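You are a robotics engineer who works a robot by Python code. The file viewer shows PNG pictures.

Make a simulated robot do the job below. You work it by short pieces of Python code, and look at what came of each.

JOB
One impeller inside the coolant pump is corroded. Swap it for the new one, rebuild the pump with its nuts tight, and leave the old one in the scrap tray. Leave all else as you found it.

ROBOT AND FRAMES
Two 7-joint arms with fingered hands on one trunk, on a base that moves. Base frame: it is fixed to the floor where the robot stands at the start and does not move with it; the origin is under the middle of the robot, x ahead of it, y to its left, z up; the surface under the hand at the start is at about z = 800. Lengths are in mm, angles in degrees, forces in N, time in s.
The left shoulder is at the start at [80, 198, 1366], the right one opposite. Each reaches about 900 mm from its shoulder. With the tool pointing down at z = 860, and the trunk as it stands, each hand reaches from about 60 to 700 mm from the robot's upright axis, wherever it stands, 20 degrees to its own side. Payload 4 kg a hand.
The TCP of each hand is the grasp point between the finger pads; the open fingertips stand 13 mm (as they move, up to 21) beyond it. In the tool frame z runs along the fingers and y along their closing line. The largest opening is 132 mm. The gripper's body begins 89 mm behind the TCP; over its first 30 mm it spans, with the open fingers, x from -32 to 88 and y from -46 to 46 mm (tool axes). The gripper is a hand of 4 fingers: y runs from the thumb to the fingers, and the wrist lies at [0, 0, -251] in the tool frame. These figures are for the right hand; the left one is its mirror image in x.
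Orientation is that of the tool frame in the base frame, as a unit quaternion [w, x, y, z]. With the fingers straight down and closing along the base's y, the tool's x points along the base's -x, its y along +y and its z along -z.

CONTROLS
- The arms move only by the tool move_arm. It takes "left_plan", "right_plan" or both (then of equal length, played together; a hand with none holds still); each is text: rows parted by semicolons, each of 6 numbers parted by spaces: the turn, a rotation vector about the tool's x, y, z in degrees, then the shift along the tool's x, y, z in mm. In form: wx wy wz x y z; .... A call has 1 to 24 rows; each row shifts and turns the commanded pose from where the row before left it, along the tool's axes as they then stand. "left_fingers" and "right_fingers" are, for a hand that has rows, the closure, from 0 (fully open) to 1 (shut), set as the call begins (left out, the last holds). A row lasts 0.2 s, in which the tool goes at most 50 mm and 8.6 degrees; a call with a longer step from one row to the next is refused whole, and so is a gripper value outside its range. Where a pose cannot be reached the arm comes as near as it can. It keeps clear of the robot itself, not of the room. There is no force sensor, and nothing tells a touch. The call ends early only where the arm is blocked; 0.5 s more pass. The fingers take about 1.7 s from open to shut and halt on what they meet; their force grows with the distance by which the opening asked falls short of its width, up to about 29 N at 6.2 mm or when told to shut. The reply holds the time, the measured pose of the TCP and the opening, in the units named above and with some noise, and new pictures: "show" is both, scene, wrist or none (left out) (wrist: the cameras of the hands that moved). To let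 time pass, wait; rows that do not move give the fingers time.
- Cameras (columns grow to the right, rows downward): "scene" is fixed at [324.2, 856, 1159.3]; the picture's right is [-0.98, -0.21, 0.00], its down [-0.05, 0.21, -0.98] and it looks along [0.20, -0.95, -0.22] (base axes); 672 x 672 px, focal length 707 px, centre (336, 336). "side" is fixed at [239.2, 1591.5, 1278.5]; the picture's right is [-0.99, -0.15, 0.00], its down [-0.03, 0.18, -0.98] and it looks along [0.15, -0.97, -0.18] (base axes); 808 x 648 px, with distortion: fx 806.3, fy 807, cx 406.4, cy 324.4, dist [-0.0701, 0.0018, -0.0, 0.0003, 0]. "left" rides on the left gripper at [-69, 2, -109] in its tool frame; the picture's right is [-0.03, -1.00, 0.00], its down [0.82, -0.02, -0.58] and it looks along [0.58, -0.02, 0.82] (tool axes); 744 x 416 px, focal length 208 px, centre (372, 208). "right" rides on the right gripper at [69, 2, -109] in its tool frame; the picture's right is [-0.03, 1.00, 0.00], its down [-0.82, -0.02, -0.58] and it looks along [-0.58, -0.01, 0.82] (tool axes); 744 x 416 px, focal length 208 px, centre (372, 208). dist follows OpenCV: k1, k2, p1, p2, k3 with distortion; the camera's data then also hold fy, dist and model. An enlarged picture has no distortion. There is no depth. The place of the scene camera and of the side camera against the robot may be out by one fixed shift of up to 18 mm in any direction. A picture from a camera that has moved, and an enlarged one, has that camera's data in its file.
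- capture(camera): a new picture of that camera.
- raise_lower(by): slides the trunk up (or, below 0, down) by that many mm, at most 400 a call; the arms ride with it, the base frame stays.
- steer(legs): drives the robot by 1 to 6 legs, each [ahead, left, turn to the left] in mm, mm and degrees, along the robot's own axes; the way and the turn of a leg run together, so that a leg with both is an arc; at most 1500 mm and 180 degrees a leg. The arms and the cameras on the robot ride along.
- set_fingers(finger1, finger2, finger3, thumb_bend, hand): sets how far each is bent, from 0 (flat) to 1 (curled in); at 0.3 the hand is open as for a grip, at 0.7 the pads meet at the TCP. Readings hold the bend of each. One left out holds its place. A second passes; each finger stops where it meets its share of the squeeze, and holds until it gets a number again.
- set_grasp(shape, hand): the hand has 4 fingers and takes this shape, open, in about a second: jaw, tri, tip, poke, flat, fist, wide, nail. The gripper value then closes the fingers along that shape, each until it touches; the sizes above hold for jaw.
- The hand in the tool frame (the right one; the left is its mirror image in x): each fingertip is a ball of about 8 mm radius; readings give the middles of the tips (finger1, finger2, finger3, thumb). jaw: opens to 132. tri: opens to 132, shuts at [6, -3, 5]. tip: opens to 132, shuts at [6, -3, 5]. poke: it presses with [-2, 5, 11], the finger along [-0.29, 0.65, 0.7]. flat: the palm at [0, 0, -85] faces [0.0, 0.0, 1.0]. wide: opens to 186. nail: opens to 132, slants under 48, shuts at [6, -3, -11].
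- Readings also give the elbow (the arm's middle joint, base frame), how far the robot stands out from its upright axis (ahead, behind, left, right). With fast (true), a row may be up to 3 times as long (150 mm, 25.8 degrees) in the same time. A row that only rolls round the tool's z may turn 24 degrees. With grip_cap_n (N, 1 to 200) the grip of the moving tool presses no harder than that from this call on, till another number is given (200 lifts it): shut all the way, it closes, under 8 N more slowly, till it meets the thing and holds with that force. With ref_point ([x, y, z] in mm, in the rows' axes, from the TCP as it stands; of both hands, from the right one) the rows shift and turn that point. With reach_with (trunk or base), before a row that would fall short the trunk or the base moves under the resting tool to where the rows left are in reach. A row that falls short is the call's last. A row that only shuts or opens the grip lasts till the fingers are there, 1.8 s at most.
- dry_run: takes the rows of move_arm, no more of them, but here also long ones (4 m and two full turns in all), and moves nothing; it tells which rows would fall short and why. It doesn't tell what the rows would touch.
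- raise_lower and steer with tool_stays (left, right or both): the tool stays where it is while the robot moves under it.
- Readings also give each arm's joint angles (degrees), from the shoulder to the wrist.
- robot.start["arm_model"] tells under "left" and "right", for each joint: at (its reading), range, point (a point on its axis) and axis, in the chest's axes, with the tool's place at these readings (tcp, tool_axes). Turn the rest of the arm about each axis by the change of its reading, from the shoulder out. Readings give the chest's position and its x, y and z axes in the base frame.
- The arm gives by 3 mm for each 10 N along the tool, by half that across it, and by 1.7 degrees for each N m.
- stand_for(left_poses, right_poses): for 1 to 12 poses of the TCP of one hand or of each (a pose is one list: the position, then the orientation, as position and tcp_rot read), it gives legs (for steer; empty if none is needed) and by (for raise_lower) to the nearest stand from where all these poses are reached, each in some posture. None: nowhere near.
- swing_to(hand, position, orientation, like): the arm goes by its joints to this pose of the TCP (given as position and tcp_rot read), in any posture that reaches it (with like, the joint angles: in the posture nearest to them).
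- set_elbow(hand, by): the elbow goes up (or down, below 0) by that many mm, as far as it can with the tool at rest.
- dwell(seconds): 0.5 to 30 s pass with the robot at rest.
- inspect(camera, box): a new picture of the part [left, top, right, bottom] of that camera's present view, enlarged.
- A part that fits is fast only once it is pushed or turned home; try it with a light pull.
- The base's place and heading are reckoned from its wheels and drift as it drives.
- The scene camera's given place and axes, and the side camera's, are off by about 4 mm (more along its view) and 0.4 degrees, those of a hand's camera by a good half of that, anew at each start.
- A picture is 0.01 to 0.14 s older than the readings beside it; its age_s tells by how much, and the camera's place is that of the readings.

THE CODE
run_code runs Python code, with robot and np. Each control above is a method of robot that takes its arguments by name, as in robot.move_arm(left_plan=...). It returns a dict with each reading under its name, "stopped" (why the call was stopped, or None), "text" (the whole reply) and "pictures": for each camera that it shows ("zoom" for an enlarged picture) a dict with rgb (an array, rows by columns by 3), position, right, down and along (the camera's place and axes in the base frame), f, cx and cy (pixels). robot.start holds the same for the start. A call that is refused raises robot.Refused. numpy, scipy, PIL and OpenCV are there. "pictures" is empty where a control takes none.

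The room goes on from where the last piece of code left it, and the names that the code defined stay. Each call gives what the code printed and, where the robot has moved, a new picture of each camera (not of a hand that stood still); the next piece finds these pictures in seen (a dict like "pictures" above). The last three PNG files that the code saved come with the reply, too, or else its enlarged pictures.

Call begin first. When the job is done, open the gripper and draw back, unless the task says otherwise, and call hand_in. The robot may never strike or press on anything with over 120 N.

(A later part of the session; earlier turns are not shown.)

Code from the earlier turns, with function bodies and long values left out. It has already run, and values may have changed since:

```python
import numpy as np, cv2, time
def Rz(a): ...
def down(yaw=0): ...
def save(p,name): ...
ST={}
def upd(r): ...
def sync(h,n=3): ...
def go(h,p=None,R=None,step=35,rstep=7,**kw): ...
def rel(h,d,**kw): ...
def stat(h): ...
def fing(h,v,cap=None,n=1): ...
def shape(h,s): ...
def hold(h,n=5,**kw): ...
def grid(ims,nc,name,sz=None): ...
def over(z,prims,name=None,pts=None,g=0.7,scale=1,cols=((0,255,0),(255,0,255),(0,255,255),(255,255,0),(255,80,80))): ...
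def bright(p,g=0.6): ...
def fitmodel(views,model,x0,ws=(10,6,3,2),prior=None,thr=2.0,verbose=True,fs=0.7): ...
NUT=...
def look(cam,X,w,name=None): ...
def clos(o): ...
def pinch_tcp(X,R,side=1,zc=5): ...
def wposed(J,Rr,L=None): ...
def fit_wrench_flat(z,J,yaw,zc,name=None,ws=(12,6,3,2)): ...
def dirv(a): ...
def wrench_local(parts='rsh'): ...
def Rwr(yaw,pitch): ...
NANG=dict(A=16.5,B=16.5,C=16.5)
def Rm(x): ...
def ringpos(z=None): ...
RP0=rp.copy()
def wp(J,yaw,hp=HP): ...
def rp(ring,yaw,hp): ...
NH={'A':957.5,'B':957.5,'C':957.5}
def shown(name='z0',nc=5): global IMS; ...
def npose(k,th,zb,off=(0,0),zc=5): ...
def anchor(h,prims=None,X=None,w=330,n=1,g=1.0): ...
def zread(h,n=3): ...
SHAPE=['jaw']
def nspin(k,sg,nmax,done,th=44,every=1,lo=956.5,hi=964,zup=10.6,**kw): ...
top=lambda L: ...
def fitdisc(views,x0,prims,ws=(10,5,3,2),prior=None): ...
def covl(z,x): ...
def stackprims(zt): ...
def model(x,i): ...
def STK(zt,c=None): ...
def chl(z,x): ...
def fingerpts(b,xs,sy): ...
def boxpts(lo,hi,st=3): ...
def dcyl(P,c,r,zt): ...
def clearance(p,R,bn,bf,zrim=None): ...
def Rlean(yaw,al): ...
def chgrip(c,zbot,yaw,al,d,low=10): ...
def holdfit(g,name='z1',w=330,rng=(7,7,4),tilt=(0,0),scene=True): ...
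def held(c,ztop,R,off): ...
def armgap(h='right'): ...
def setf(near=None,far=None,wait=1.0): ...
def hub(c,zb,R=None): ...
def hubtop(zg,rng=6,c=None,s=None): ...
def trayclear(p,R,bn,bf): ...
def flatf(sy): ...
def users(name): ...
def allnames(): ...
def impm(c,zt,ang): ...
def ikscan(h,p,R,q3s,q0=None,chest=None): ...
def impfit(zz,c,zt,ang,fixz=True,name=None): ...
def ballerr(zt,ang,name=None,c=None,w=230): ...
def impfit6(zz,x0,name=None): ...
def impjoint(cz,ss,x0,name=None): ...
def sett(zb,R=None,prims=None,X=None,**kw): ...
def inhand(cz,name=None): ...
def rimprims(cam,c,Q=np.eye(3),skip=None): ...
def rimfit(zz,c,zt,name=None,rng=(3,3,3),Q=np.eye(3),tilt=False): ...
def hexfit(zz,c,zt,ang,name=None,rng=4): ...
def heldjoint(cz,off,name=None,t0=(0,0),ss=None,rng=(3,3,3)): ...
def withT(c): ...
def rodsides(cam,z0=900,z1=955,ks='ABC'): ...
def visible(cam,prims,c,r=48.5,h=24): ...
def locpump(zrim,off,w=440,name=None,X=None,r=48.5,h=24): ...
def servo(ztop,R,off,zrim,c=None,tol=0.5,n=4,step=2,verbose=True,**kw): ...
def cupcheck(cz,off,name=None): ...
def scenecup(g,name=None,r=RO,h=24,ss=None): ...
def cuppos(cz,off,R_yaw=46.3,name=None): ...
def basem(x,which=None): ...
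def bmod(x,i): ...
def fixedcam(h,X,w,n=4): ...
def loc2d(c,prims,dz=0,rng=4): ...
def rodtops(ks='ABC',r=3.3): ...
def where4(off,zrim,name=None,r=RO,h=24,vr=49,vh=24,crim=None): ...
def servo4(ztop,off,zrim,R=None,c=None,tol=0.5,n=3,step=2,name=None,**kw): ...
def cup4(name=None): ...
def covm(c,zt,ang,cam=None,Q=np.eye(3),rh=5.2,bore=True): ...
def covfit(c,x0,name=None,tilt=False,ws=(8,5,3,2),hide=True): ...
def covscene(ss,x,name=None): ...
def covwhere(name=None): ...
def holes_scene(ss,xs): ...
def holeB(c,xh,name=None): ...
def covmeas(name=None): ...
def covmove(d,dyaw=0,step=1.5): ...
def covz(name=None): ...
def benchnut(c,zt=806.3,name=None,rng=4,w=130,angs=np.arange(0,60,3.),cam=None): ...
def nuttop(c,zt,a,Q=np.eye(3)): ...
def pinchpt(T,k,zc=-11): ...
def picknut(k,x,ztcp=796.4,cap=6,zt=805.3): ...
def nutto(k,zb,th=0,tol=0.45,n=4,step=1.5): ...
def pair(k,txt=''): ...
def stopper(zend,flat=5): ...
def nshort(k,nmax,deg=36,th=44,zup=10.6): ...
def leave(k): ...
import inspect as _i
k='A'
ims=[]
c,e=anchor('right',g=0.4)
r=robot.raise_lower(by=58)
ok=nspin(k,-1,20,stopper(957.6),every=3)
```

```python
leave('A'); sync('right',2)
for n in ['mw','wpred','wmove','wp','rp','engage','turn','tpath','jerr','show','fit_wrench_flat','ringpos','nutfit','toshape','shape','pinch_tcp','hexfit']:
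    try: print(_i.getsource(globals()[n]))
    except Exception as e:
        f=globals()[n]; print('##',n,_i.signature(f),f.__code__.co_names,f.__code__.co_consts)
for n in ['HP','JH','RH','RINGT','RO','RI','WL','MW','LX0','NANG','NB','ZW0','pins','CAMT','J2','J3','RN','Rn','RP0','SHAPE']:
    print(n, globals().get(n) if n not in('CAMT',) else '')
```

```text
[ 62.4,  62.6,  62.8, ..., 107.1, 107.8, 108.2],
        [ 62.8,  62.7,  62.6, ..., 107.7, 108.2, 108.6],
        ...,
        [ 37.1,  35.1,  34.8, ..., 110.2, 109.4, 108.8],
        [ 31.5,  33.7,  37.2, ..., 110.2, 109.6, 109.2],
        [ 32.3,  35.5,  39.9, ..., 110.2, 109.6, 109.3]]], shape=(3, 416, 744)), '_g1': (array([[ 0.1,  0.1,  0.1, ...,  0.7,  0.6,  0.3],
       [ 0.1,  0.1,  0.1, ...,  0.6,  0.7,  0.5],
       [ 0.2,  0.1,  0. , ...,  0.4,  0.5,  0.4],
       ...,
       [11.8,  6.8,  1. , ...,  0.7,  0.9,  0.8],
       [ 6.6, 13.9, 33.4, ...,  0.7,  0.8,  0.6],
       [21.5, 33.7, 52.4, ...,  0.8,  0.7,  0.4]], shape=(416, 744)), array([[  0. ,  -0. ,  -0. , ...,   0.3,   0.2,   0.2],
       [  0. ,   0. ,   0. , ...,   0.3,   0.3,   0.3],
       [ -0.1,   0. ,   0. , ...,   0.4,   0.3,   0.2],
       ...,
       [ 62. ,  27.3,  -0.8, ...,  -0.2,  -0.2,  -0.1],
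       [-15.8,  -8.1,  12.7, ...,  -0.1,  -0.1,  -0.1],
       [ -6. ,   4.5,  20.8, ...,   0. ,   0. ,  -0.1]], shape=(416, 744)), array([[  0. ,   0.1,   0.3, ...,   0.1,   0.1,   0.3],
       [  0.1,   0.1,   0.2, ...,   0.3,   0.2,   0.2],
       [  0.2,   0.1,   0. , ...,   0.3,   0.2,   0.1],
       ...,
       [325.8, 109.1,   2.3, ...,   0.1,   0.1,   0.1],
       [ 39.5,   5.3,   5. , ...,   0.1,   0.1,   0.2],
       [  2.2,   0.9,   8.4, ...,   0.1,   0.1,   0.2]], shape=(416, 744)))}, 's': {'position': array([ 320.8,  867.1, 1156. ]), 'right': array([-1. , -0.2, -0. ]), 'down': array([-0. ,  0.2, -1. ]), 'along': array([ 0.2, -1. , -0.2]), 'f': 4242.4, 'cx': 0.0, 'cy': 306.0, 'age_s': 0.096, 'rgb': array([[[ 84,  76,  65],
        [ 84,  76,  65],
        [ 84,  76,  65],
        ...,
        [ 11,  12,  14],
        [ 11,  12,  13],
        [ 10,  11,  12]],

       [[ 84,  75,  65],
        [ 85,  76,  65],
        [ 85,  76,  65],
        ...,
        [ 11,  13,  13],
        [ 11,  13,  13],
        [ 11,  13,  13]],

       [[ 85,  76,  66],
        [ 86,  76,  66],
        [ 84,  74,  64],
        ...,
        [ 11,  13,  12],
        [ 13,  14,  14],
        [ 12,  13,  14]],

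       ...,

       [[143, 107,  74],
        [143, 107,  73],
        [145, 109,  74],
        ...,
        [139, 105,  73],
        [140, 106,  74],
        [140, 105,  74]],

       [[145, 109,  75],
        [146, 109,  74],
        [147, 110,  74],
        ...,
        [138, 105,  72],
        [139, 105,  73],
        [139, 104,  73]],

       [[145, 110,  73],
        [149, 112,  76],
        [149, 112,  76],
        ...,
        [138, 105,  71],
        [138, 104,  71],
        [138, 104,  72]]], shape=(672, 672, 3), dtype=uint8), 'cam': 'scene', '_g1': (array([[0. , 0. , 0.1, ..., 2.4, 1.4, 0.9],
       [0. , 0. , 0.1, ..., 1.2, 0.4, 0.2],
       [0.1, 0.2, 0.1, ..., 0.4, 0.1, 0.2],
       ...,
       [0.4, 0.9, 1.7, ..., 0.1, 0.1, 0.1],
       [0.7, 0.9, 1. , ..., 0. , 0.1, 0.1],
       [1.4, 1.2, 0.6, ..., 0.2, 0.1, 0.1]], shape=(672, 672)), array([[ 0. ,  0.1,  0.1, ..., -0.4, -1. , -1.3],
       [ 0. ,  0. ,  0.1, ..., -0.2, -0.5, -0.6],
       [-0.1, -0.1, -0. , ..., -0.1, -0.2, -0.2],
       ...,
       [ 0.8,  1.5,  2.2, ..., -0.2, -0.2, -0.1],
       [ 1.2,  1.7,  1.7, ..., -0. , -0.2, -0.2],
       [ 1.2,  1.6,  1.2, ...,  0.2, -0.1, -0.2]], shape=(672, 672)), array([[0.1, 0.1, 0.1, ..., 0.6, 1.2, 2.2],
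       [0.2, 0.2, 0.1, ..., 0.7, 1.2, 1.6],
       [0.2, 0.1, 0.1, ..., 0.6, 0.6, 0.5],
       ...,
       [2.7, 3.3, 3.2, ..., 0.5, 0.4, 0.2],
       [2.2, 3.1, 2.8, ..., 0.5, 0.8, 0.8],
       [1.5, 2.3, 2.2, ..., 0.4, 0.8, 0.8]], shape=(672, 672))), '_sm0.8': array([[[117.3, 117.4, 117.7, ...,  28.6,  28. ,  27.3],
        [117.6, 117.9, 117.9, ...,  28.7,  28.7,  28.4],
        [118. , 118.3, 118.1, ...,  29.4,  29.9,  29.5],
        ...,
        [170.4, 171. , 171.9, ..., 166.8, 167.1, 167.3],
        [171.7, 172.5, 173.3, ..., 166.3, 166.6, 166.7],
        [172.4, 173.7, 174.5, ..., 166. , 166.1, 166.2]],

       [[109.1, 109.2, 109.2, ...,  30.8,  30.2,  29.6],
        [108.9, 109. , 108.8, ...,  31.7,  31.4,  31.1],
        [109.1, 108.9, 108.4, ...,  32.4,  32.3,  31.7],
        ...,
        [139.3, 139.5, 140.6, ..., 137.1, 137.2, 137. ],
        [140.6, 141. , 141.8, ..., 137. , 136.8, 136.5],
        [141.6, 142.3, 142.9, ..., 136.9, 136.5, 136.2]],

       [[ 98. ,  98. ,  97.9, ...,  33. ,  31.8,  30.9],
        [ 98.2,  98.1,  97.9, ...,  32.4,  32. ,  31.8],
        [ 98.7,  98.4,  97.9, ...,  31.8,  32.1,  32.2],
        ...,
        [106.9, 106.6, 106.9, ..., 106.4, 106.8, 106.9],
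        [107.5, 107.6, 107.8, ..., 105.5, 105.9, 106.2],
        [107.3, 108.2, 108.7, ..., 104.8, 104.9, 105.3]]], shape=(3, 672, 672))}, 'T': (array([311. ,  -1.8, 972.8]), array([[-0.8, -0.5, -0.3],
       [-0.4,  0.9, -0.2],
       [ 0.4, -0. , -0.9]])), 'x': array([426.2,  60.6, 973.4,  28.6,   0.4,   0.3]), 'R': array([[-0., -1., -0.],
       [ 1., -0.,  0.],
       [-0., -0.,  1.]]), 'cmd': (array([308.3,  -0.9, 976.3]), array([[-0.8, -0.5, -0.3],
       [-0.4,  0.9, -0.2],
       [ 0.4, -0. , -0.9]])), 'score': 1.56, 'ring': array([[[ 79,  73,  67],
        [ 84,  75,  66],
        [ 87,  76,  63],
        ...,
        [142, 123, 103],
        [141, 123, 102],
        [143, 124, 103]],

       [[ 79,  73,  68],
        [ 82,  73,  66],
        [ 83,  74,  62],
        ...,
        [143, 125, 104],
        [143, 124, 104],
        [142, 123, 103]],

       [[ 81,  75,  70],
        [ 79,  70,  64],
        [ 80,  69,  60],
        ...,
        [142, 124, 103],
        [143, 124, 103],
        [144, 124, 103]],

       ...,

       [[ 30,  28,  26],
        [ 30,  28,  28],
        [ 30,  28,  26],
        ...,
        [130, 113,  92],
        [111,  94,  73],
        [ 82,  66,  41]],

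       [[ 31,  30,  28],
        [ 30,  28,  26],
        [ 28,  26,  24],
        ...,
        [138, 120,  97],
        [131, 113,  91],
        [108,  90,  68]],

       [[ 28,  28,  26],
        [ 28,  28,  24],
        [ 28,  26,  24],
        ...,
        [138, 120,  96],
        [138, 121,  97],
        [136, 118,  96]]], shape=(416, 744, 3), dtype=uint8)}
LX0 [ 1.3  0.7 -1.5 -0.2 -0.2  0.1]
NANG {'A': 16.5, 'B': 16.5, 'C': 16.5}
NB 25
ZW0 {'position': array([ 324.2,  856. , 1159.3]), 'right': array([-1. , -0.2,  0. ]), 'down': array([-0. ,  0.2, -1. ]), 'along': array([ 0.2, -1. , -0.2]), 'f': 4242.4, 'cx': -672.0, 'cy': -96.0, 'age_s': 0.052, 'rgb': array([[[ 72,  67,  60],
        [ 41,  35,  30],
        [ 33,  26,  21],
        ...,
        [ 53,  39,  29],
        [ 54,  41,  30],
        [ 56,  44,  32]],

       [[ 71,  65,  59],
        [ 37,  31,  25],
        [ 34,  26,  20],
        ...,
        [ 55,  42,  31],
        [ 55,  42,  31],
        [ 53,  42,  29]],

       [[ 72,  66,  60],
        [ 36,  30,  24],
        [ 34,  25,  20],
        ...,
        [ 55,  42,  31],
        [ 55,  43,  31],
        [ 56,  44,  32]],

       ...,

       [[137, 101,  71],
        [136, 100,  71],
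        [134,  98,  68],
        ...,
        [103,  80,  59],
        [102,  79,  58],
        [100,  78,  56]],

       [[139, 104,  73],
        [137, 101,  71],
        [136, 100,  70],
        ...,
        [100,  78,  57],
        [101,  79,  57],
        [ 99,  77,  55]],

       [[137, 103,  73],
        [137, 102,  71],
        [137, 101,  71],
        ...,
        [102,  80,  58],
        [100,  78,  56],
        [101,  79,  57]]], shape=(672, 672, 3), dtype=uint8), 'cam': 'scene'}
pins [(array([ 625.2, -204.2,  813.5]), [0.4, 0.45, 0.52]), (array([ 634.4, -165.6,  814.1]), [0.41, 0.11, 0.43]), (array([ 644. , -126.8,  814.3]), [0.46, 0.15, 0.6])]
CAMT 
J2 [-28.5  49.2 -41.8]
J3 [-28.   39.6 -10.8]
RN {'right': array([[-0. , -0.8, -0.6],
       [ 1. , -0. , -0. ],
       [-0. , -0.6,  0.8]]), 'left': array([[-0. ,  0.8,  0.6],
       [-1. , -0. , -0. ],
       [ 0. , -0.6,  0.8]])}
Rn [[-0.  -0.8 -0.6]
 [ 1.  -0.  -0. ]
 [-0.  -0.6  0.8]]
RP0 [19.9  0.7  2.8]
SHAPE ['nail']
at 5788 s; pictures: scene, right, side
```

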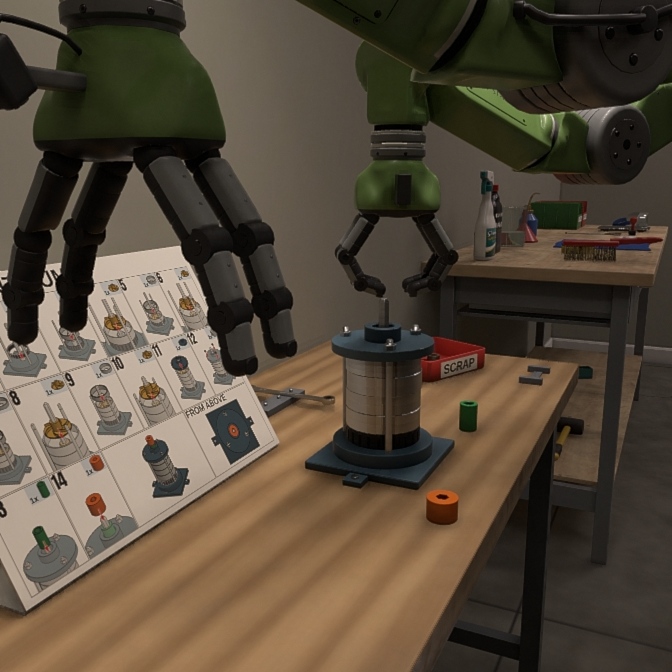

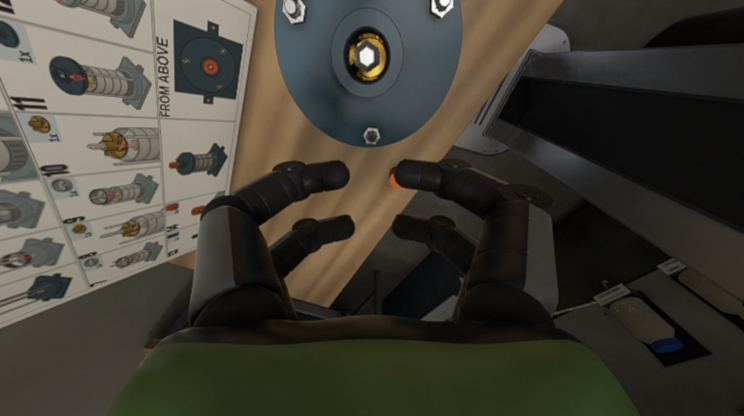

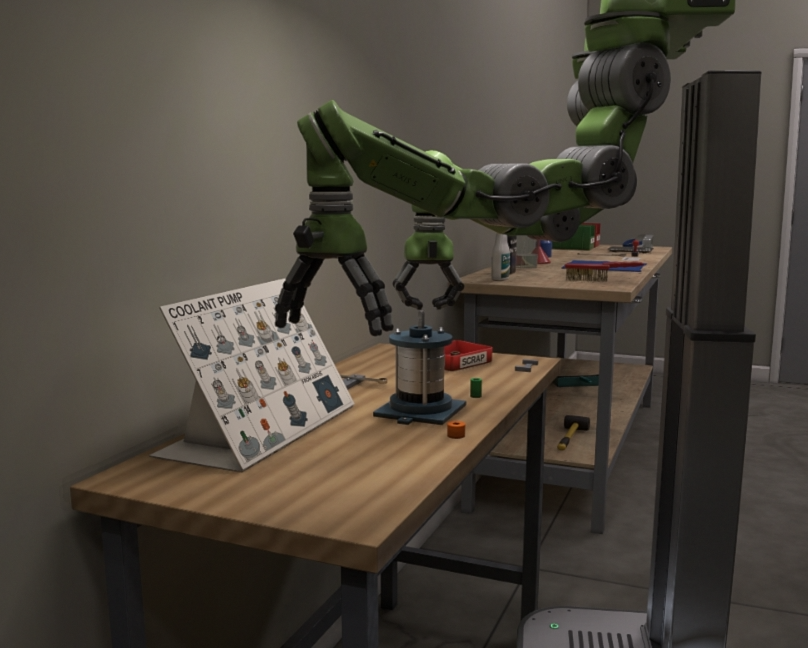

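```python
go('right',[440,-60,1040],down(60),step=22,rstep=6)
go('right',[520,-170,1010],down(0),step=22,rstep=7)
shape('right','jaw'); SHAPE[0]='jaw'; fing('right',clos(36),cap=200,n=8)
sync('right',2)
go('right',*rp([553,-164,880],-13.7,6),step=15); stat('right')
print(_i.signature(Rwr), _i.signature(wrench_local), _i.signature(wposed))
J0=np.array([553,-164])+150*dirv(-13.7)
cam=fixedcam('right',[600,-176,814],330,3)
x=fit_wrench_flat(cam,J0,-13.7,813.2,'a'); print(x, x[:2]-150*dirv(x[2]))
```

```text
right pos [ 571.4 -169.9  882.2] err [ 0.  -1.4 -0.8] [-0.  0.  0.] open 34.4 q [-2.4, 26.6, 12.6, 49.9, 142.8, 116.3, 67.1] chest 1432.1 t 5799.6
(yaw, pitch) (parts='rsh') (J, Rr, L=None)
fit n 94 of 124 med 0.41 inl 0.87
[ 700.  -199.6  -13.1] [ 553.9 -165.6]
at 5801 s; pictures: scene, right, side, a.png
```

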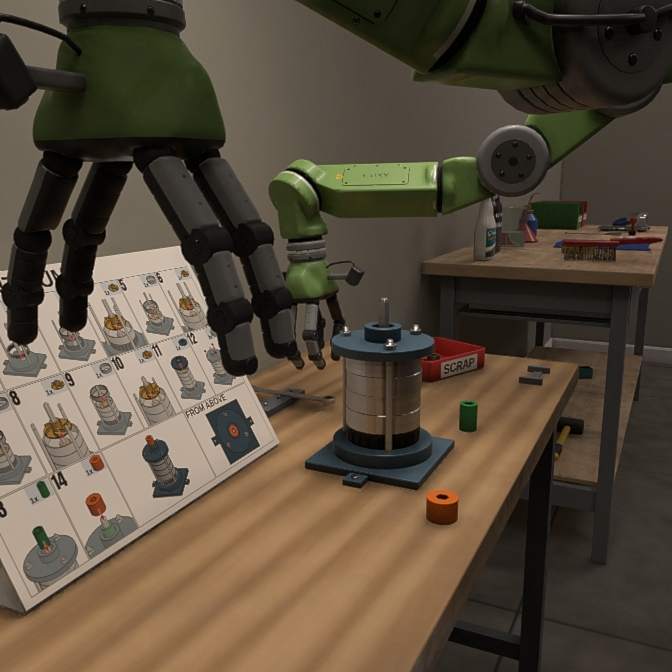

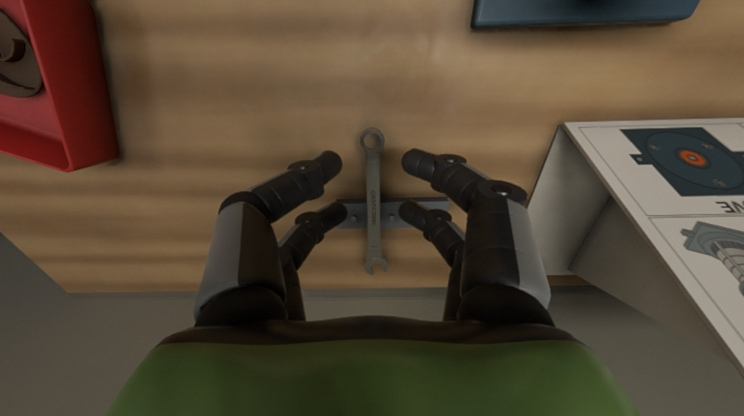

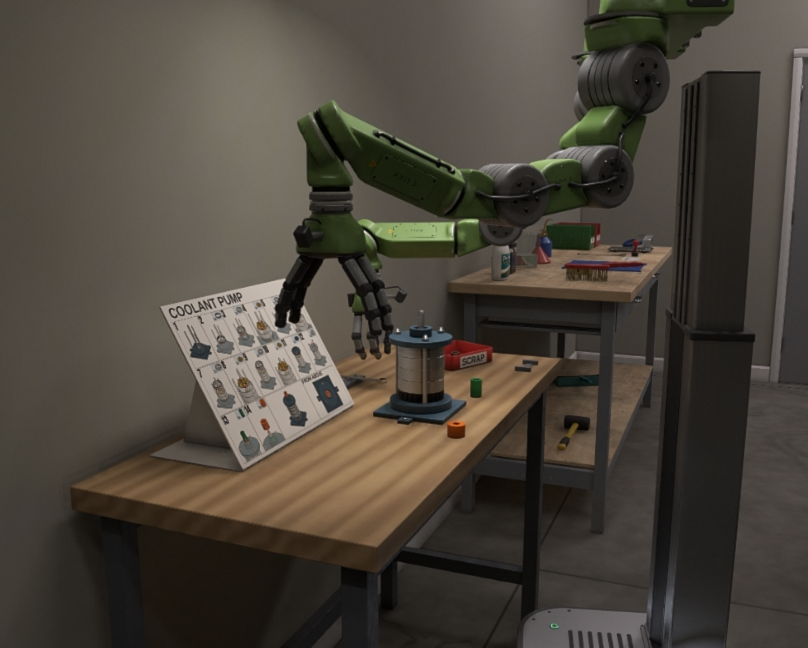

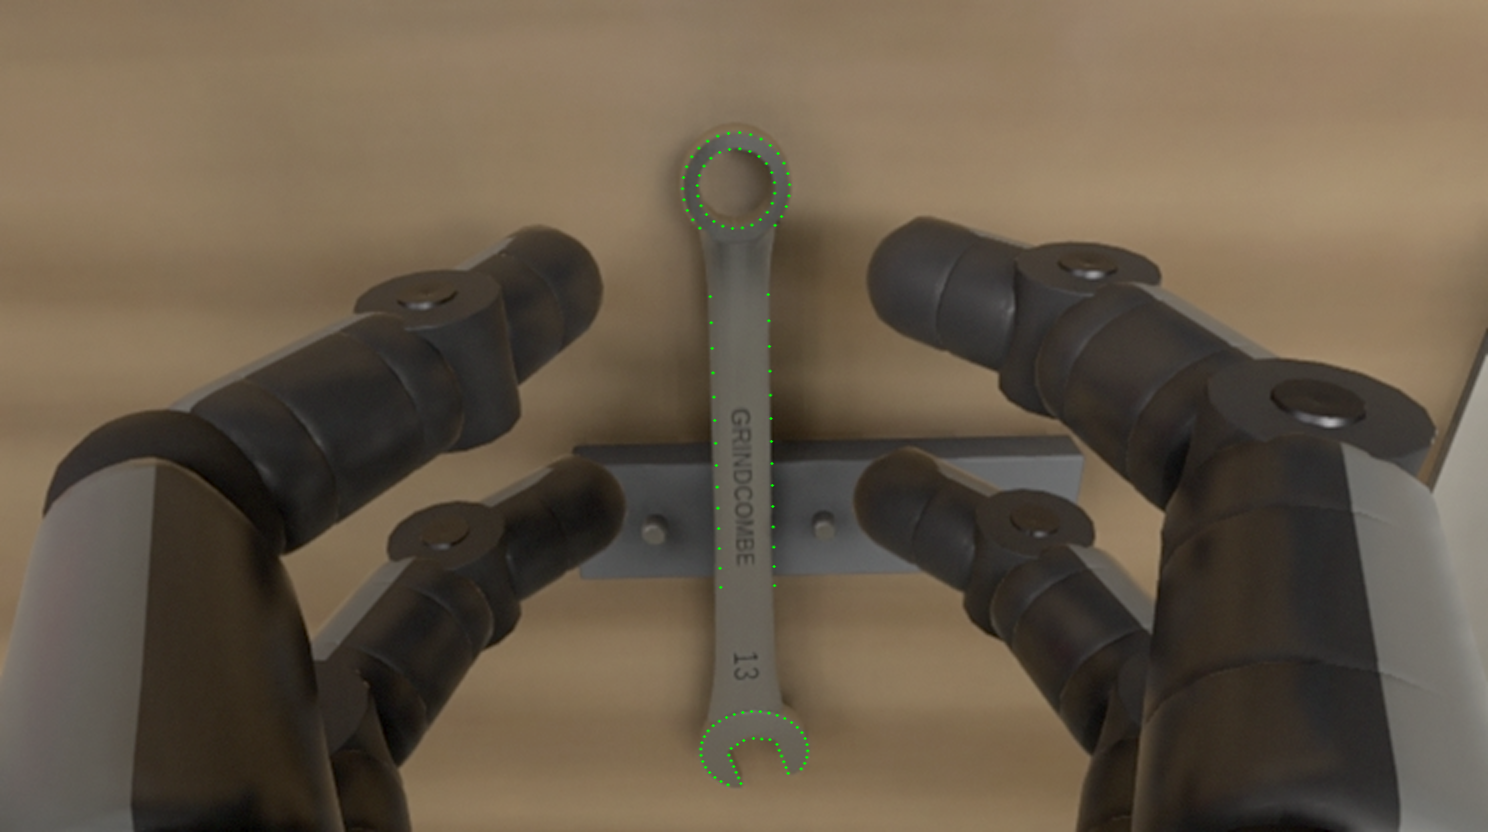

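```python
go('right',*rp([553.9,-165.6,838],-13.1,6),step=8)
cam2=fixedcam('right',[585,-172,814],330,3)
s=look('scene',[560,-167,812],112); s['cam']='scene'
views=[cam,cam2]
def model(x,i): return (views[i],*wposed(x[:3],Rm(np.r_[x[:4],0,0])))
xw=fitmodel(views,model,np.array([700,-199.6,813.2,-13.1]),ws=(8,4,2)); print(xw, xw[:2]-150*dirv(xw[3]))
over(cam2,[model(xw,1)[1:]],'a',scale=2)
over(s,[model(xw,1)[1:]],'b',scale=2)
print(ST['right_fingertips'], cam2['T'][0])
```

```text
fit n 142 of 248 med 0.5 inl 0.86
[ 699.9 -199.6  813.2  -13.2] [ 553.9 -165.2]
[[17.6, 25.6, 5.0], [-18.4, 24.5, 5.0], [-17.0, -26.9, 5.1], [17.6, -25.4, 5.1]] [ 572.4 -171.   843.2]
at 5804 s; pictures: scene, right, side, a.png, b.png
```

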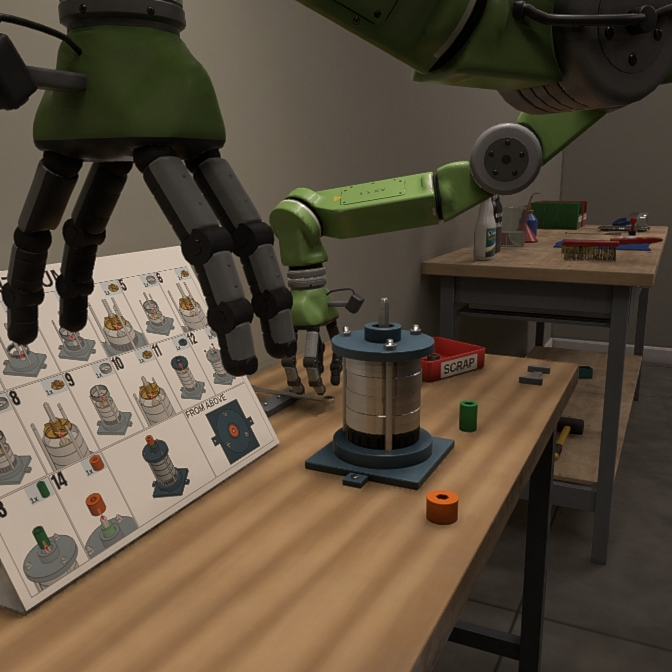

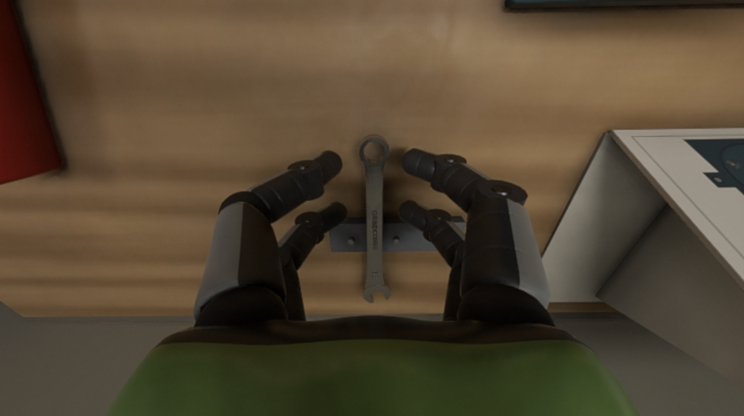

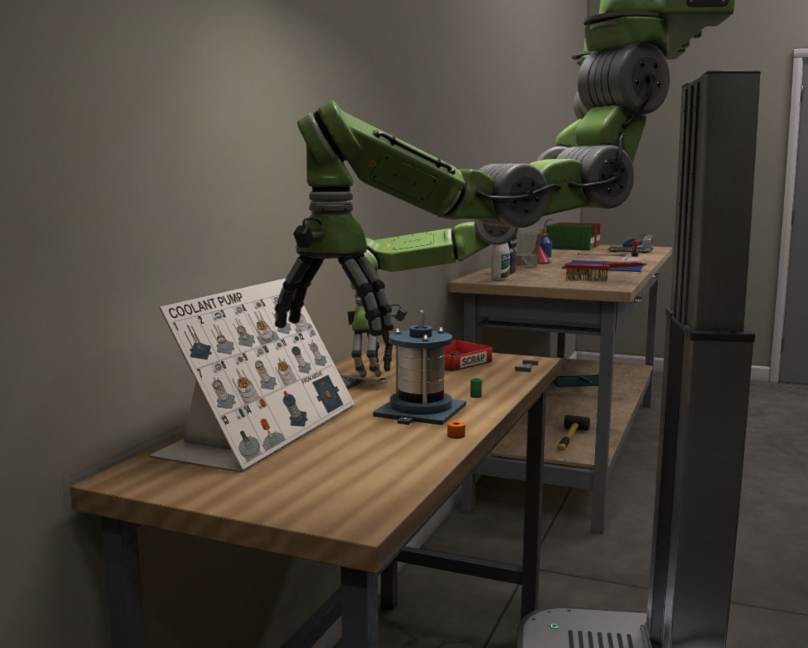

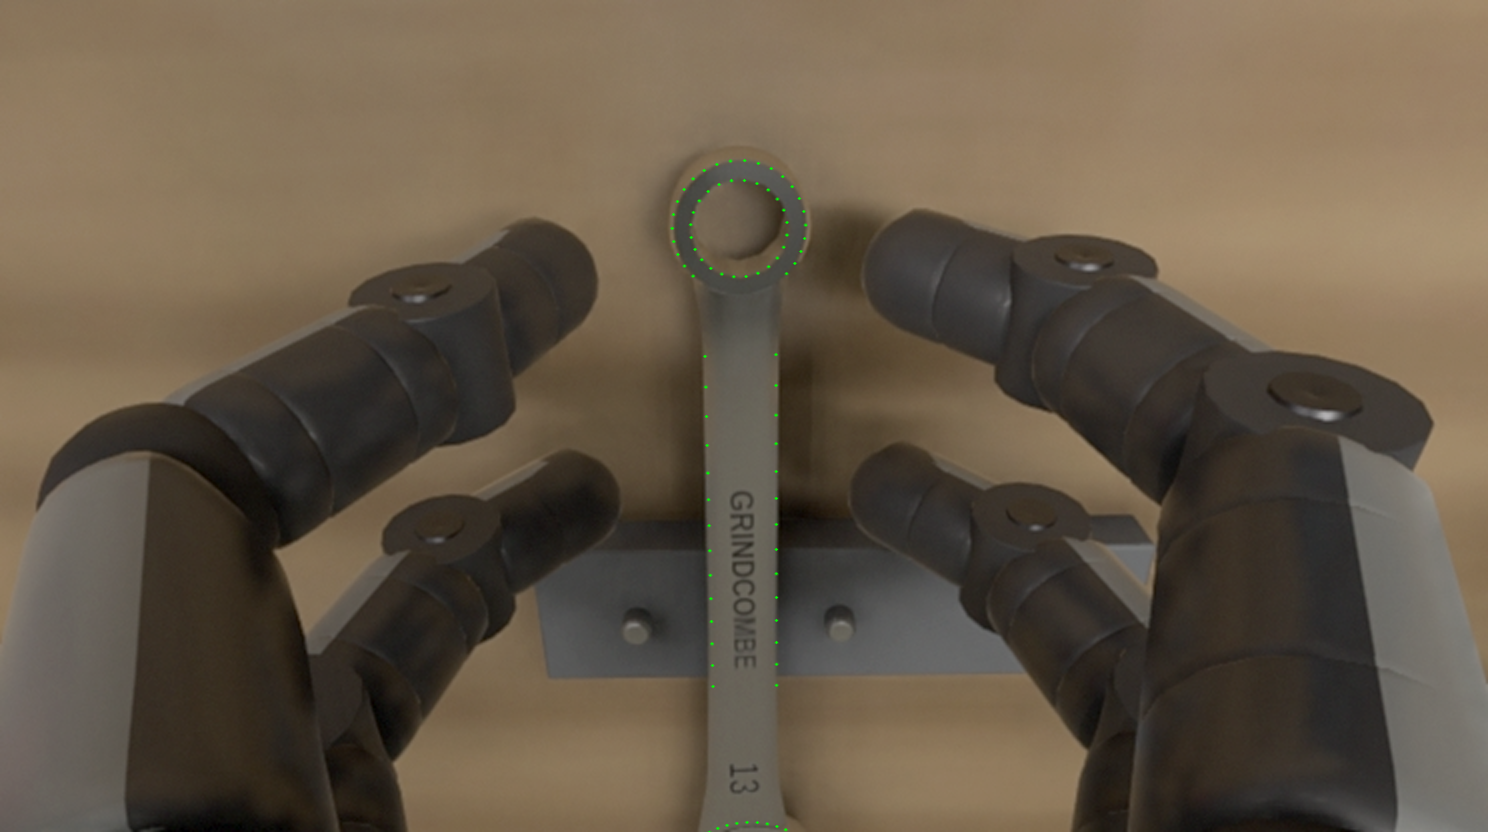

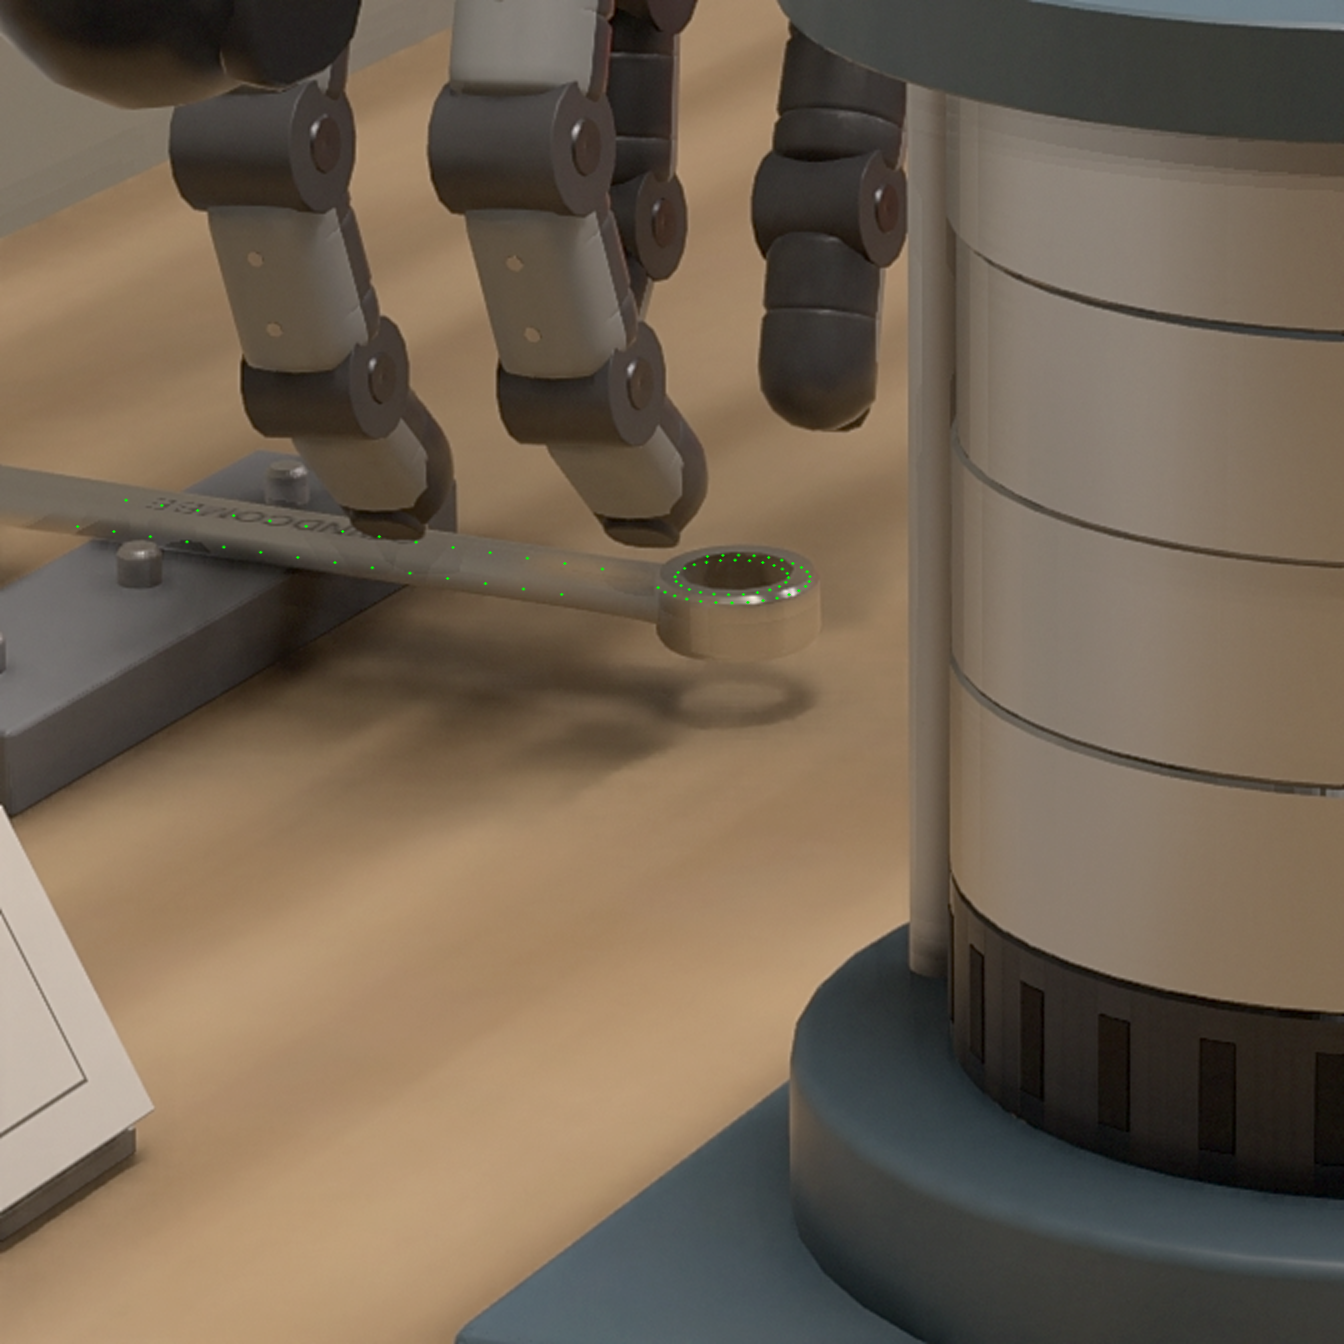

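```python
RING=np.array([553.9,-165.2]); R=Rwr(-13.2,6); t=pinch_tcp([*RING,814.6],R)
sync('right',3); go('right',t+[0,0,6],R,step=5); go('right',t,R,step=2)
for i in range(4):
    cam=fixedcam('right',[*RING,814],200,3)
    x=fitmodel([cam],lambda x,i:(cam,*wposed(np.array([x[0],x[1],813.2]),Rz(-13.2))),np.array([699.9,-199.6]),ws=(6,3,2),verbose=False)
    rg=x-150*dirv(-13.2); T=cam['T']; e=T[0]+T[1]@np.array([18,0,5])-np.r_[rg,814.6]; print(rg,np.round(e,2))
    if np.abs(e).max()<0.7 or i==3: break
    rel('right',-0.7*e,step=1)
z0=look('right',[*RING,814],250)
fing('right',1.0,cap=7,n=1); hold('right',3); print(ST['right_fingertips']); z1=look('right',[*RING,814],250); s1=look('scene',[580,-171,820],112)
grid([bright(z0),bright(z1)],2,'a'); save(bright(s1),'b'); stat('right')
```

```text
[ 554.5 -164.7] [ 0.7 -0.  -1.6]
[ 554.5 -165.9] [-0.8  0.3  0.3]
[ 554.4 -165.9] [-0.9  0.4  0.3]
[ 554.  -166.3] [ 0.6  0.3 -1. ]
[[18.4, 16.4, 5.6], [-18.4, 6.4, 3.0], [-17.6, -6.8, 3.2], [17.3, -13.9, 4.9]]
right pos [ 572.  -170.6  816.5] err [-0.6 -0.7 -1.9] [-0.2  0.1  0.2] open 12.5 q [-2.5, 37.9, -0.5, 35.9, 152.9, 94.9, 76.5] chest 1432.6 t 5817.4
at 5817 s; pictures: scene, right, side, a.png, b.png
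```

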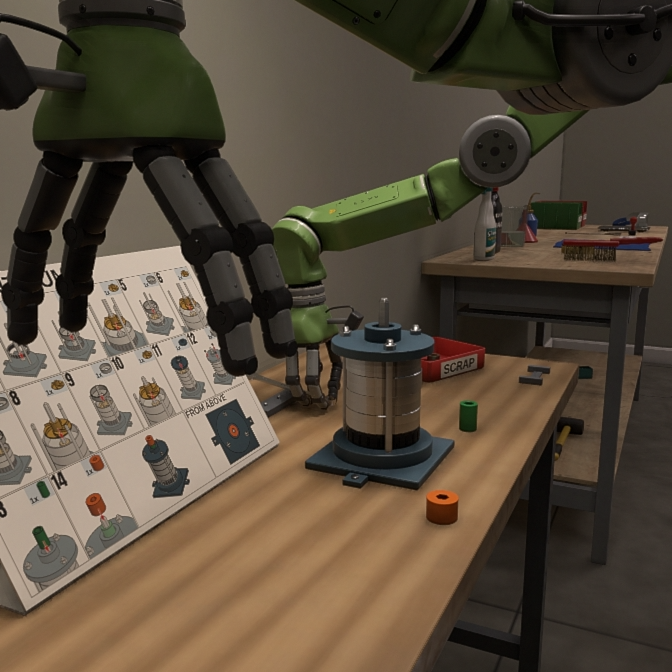

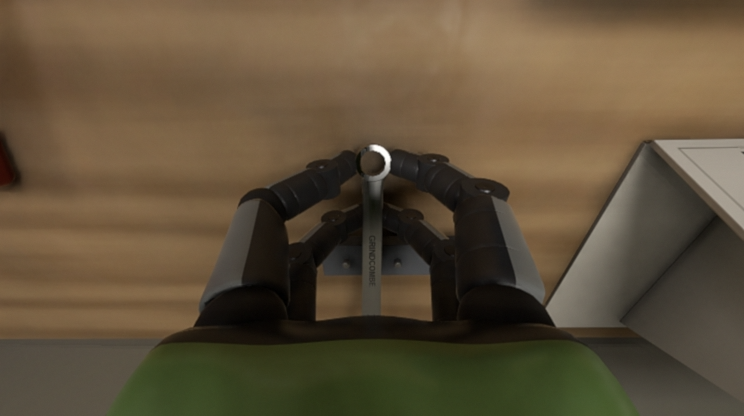

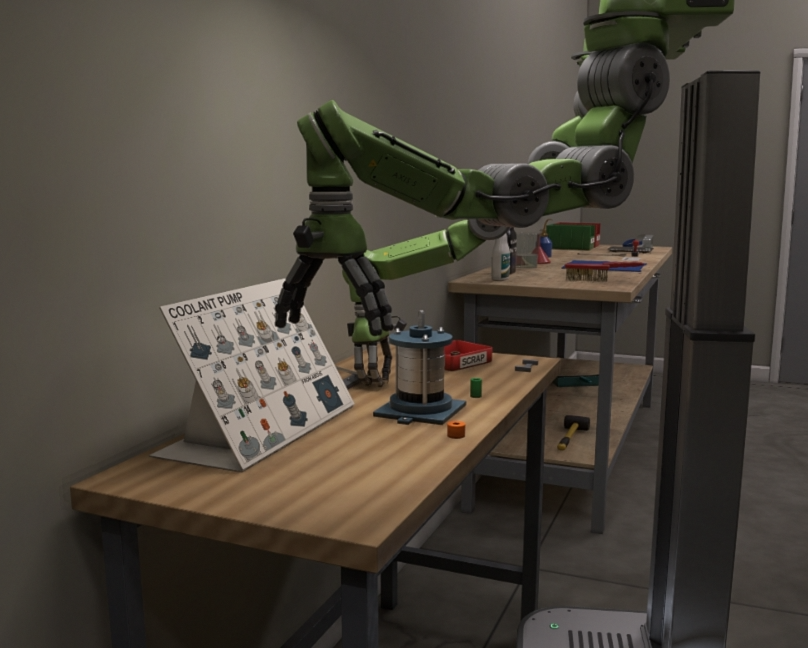

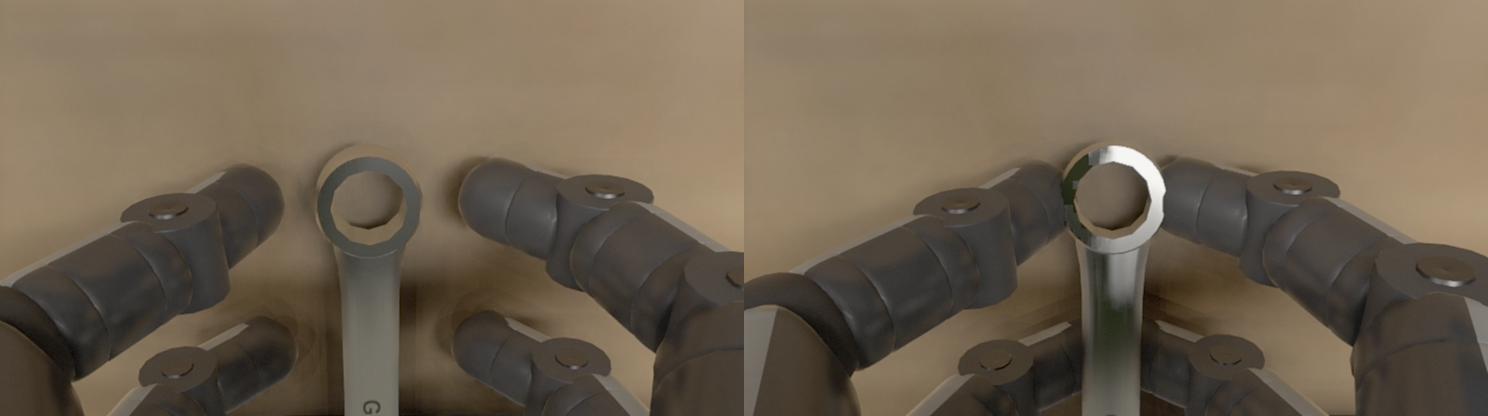

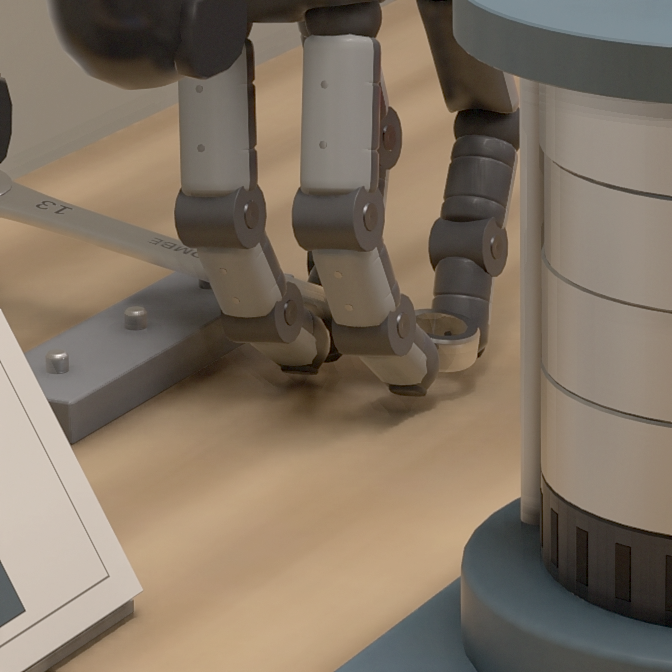

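```python
fing('right',1.0,cap=200,n=3); hold('right',3); print(ST['right_fingertips'])
z1=look('right',[*RING,814],250)
rel('right',[0,0,15],step=3); hold('right',2); print(ST['right_fingertips'])
z2=look('right',[*RING,829],250); s1=look('scene',[620,-181,845],160)
grid([bright(z1),bright(z2)],2,'a'); save(bright(s1),'b'); stat('right'); print(ringpos(), RP0)
```

```text
[[17.5, 15.4, 4.4], [-18.7, 4.3, 2.1], [-18.4, -4.1, 2.1], [19.0, -12.9, 3.4]]
[[17.5, 15.4, 4.4], [-18.7, 4.3, 2.1], [-18.4, -4.1, 2.1], [19.0, -12.9, 3.4]]
right pos [ 571.5 -169.6  830.9] err [-1.1  0.3 -2.5] [-0.2  0.1  0.2] open 12.4 q [-2.4, 34.5, 2.9, 40.1, 150.5, 100.4, 74.2] chest 1432.6 t 5820.8
[20.1  1.2  1.2] [19.9  0.7  2.8]
at 5821 s; pictures: scene, right, side, a.png, b.png
```

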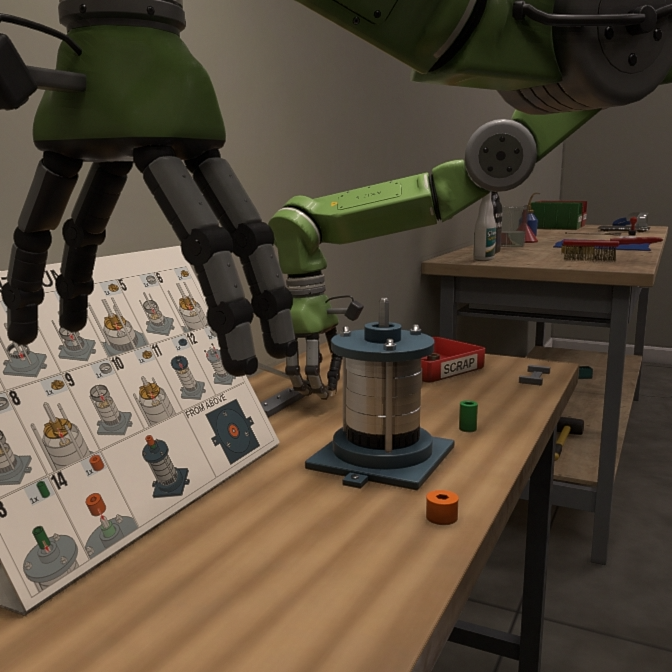

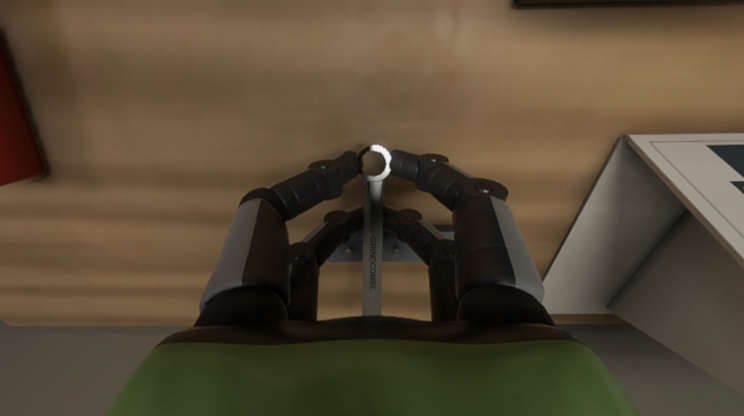

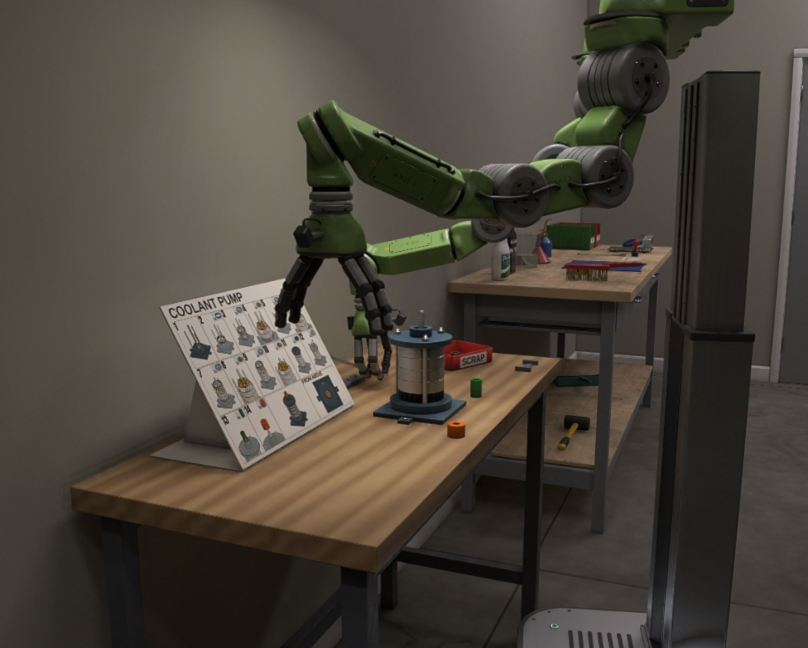

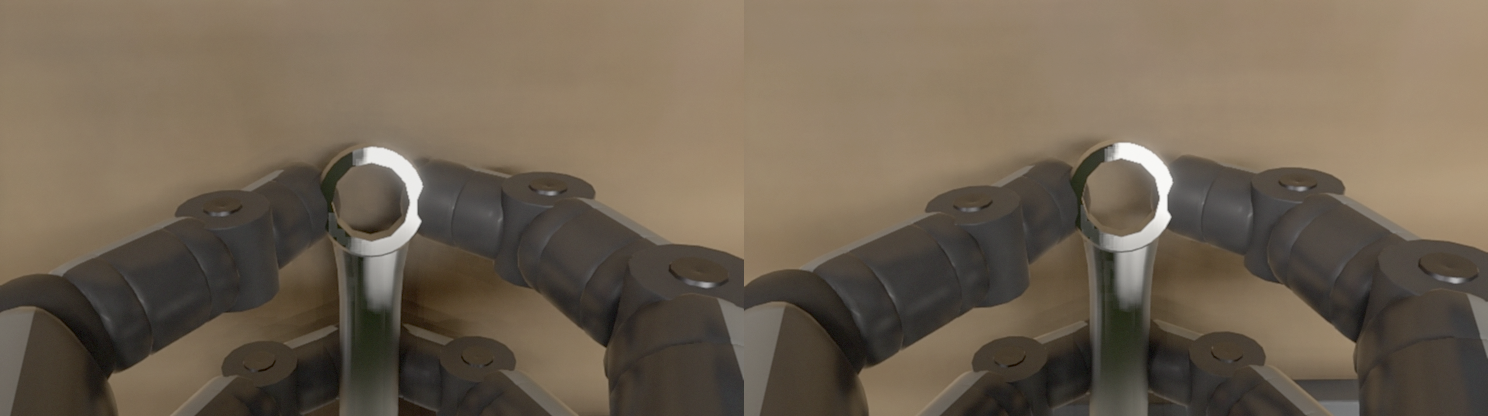

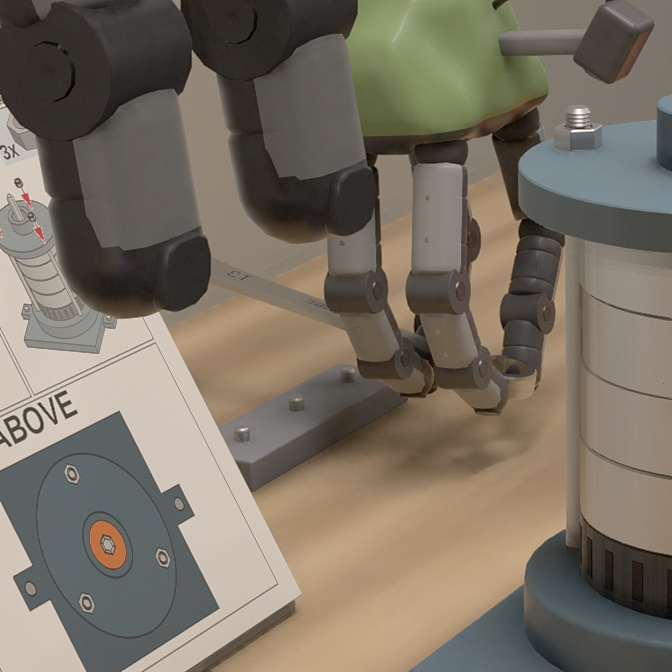

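```python
sync('right',3); sync('left',2)
go('right',*rp([550,-168,900],-13.2,8),step=10)
go('right',*rp([520,-170,990],-8,8),step=15)
go('right',*rp([440,-145,1000],67,12),step=15,rstep=5)
NANG.update(A=36,B=22,C=52)
go('right',*wp([*NUT['C'],990],67),step=8,rstep=2); stat('right'); print(ST['right_fingertips'],ringpos())
go('left',[515,380,1110],down(70),step=20); go('left',[520,225,1105],down(66),step=20); stat('left')
```

```text
right pos [ 438.2 -118.4  994.2] err [-0.2  0.9  1.3] [ 0.4  0.1 -0.3] open 12.3 q [-22.2, -15.9, 74.9, 40.3, 102.0, 150.6, -21.4] chest 1433.3 t 5832.1
[[17.5, 15.4, 4.4], [-18.7, 4.3, 2.1], [-18.4, -4.1, 2.1], [18.3, -11.9, 4.0]] [19.8  0.9  1. ]
left pos [ 521.6  222.1 1103.4] err [ 1.6 -2.9 -1.6] [ 0.5 -0.4  0.3] open 131.7 q [2.9, -8.1, 82.0, 42.1, 113.0, 155.3, -93.2] chest 1432.3 t 5836.3
at 5836 s; pictures: scene, right, left, side, 5027_zoom.png
```

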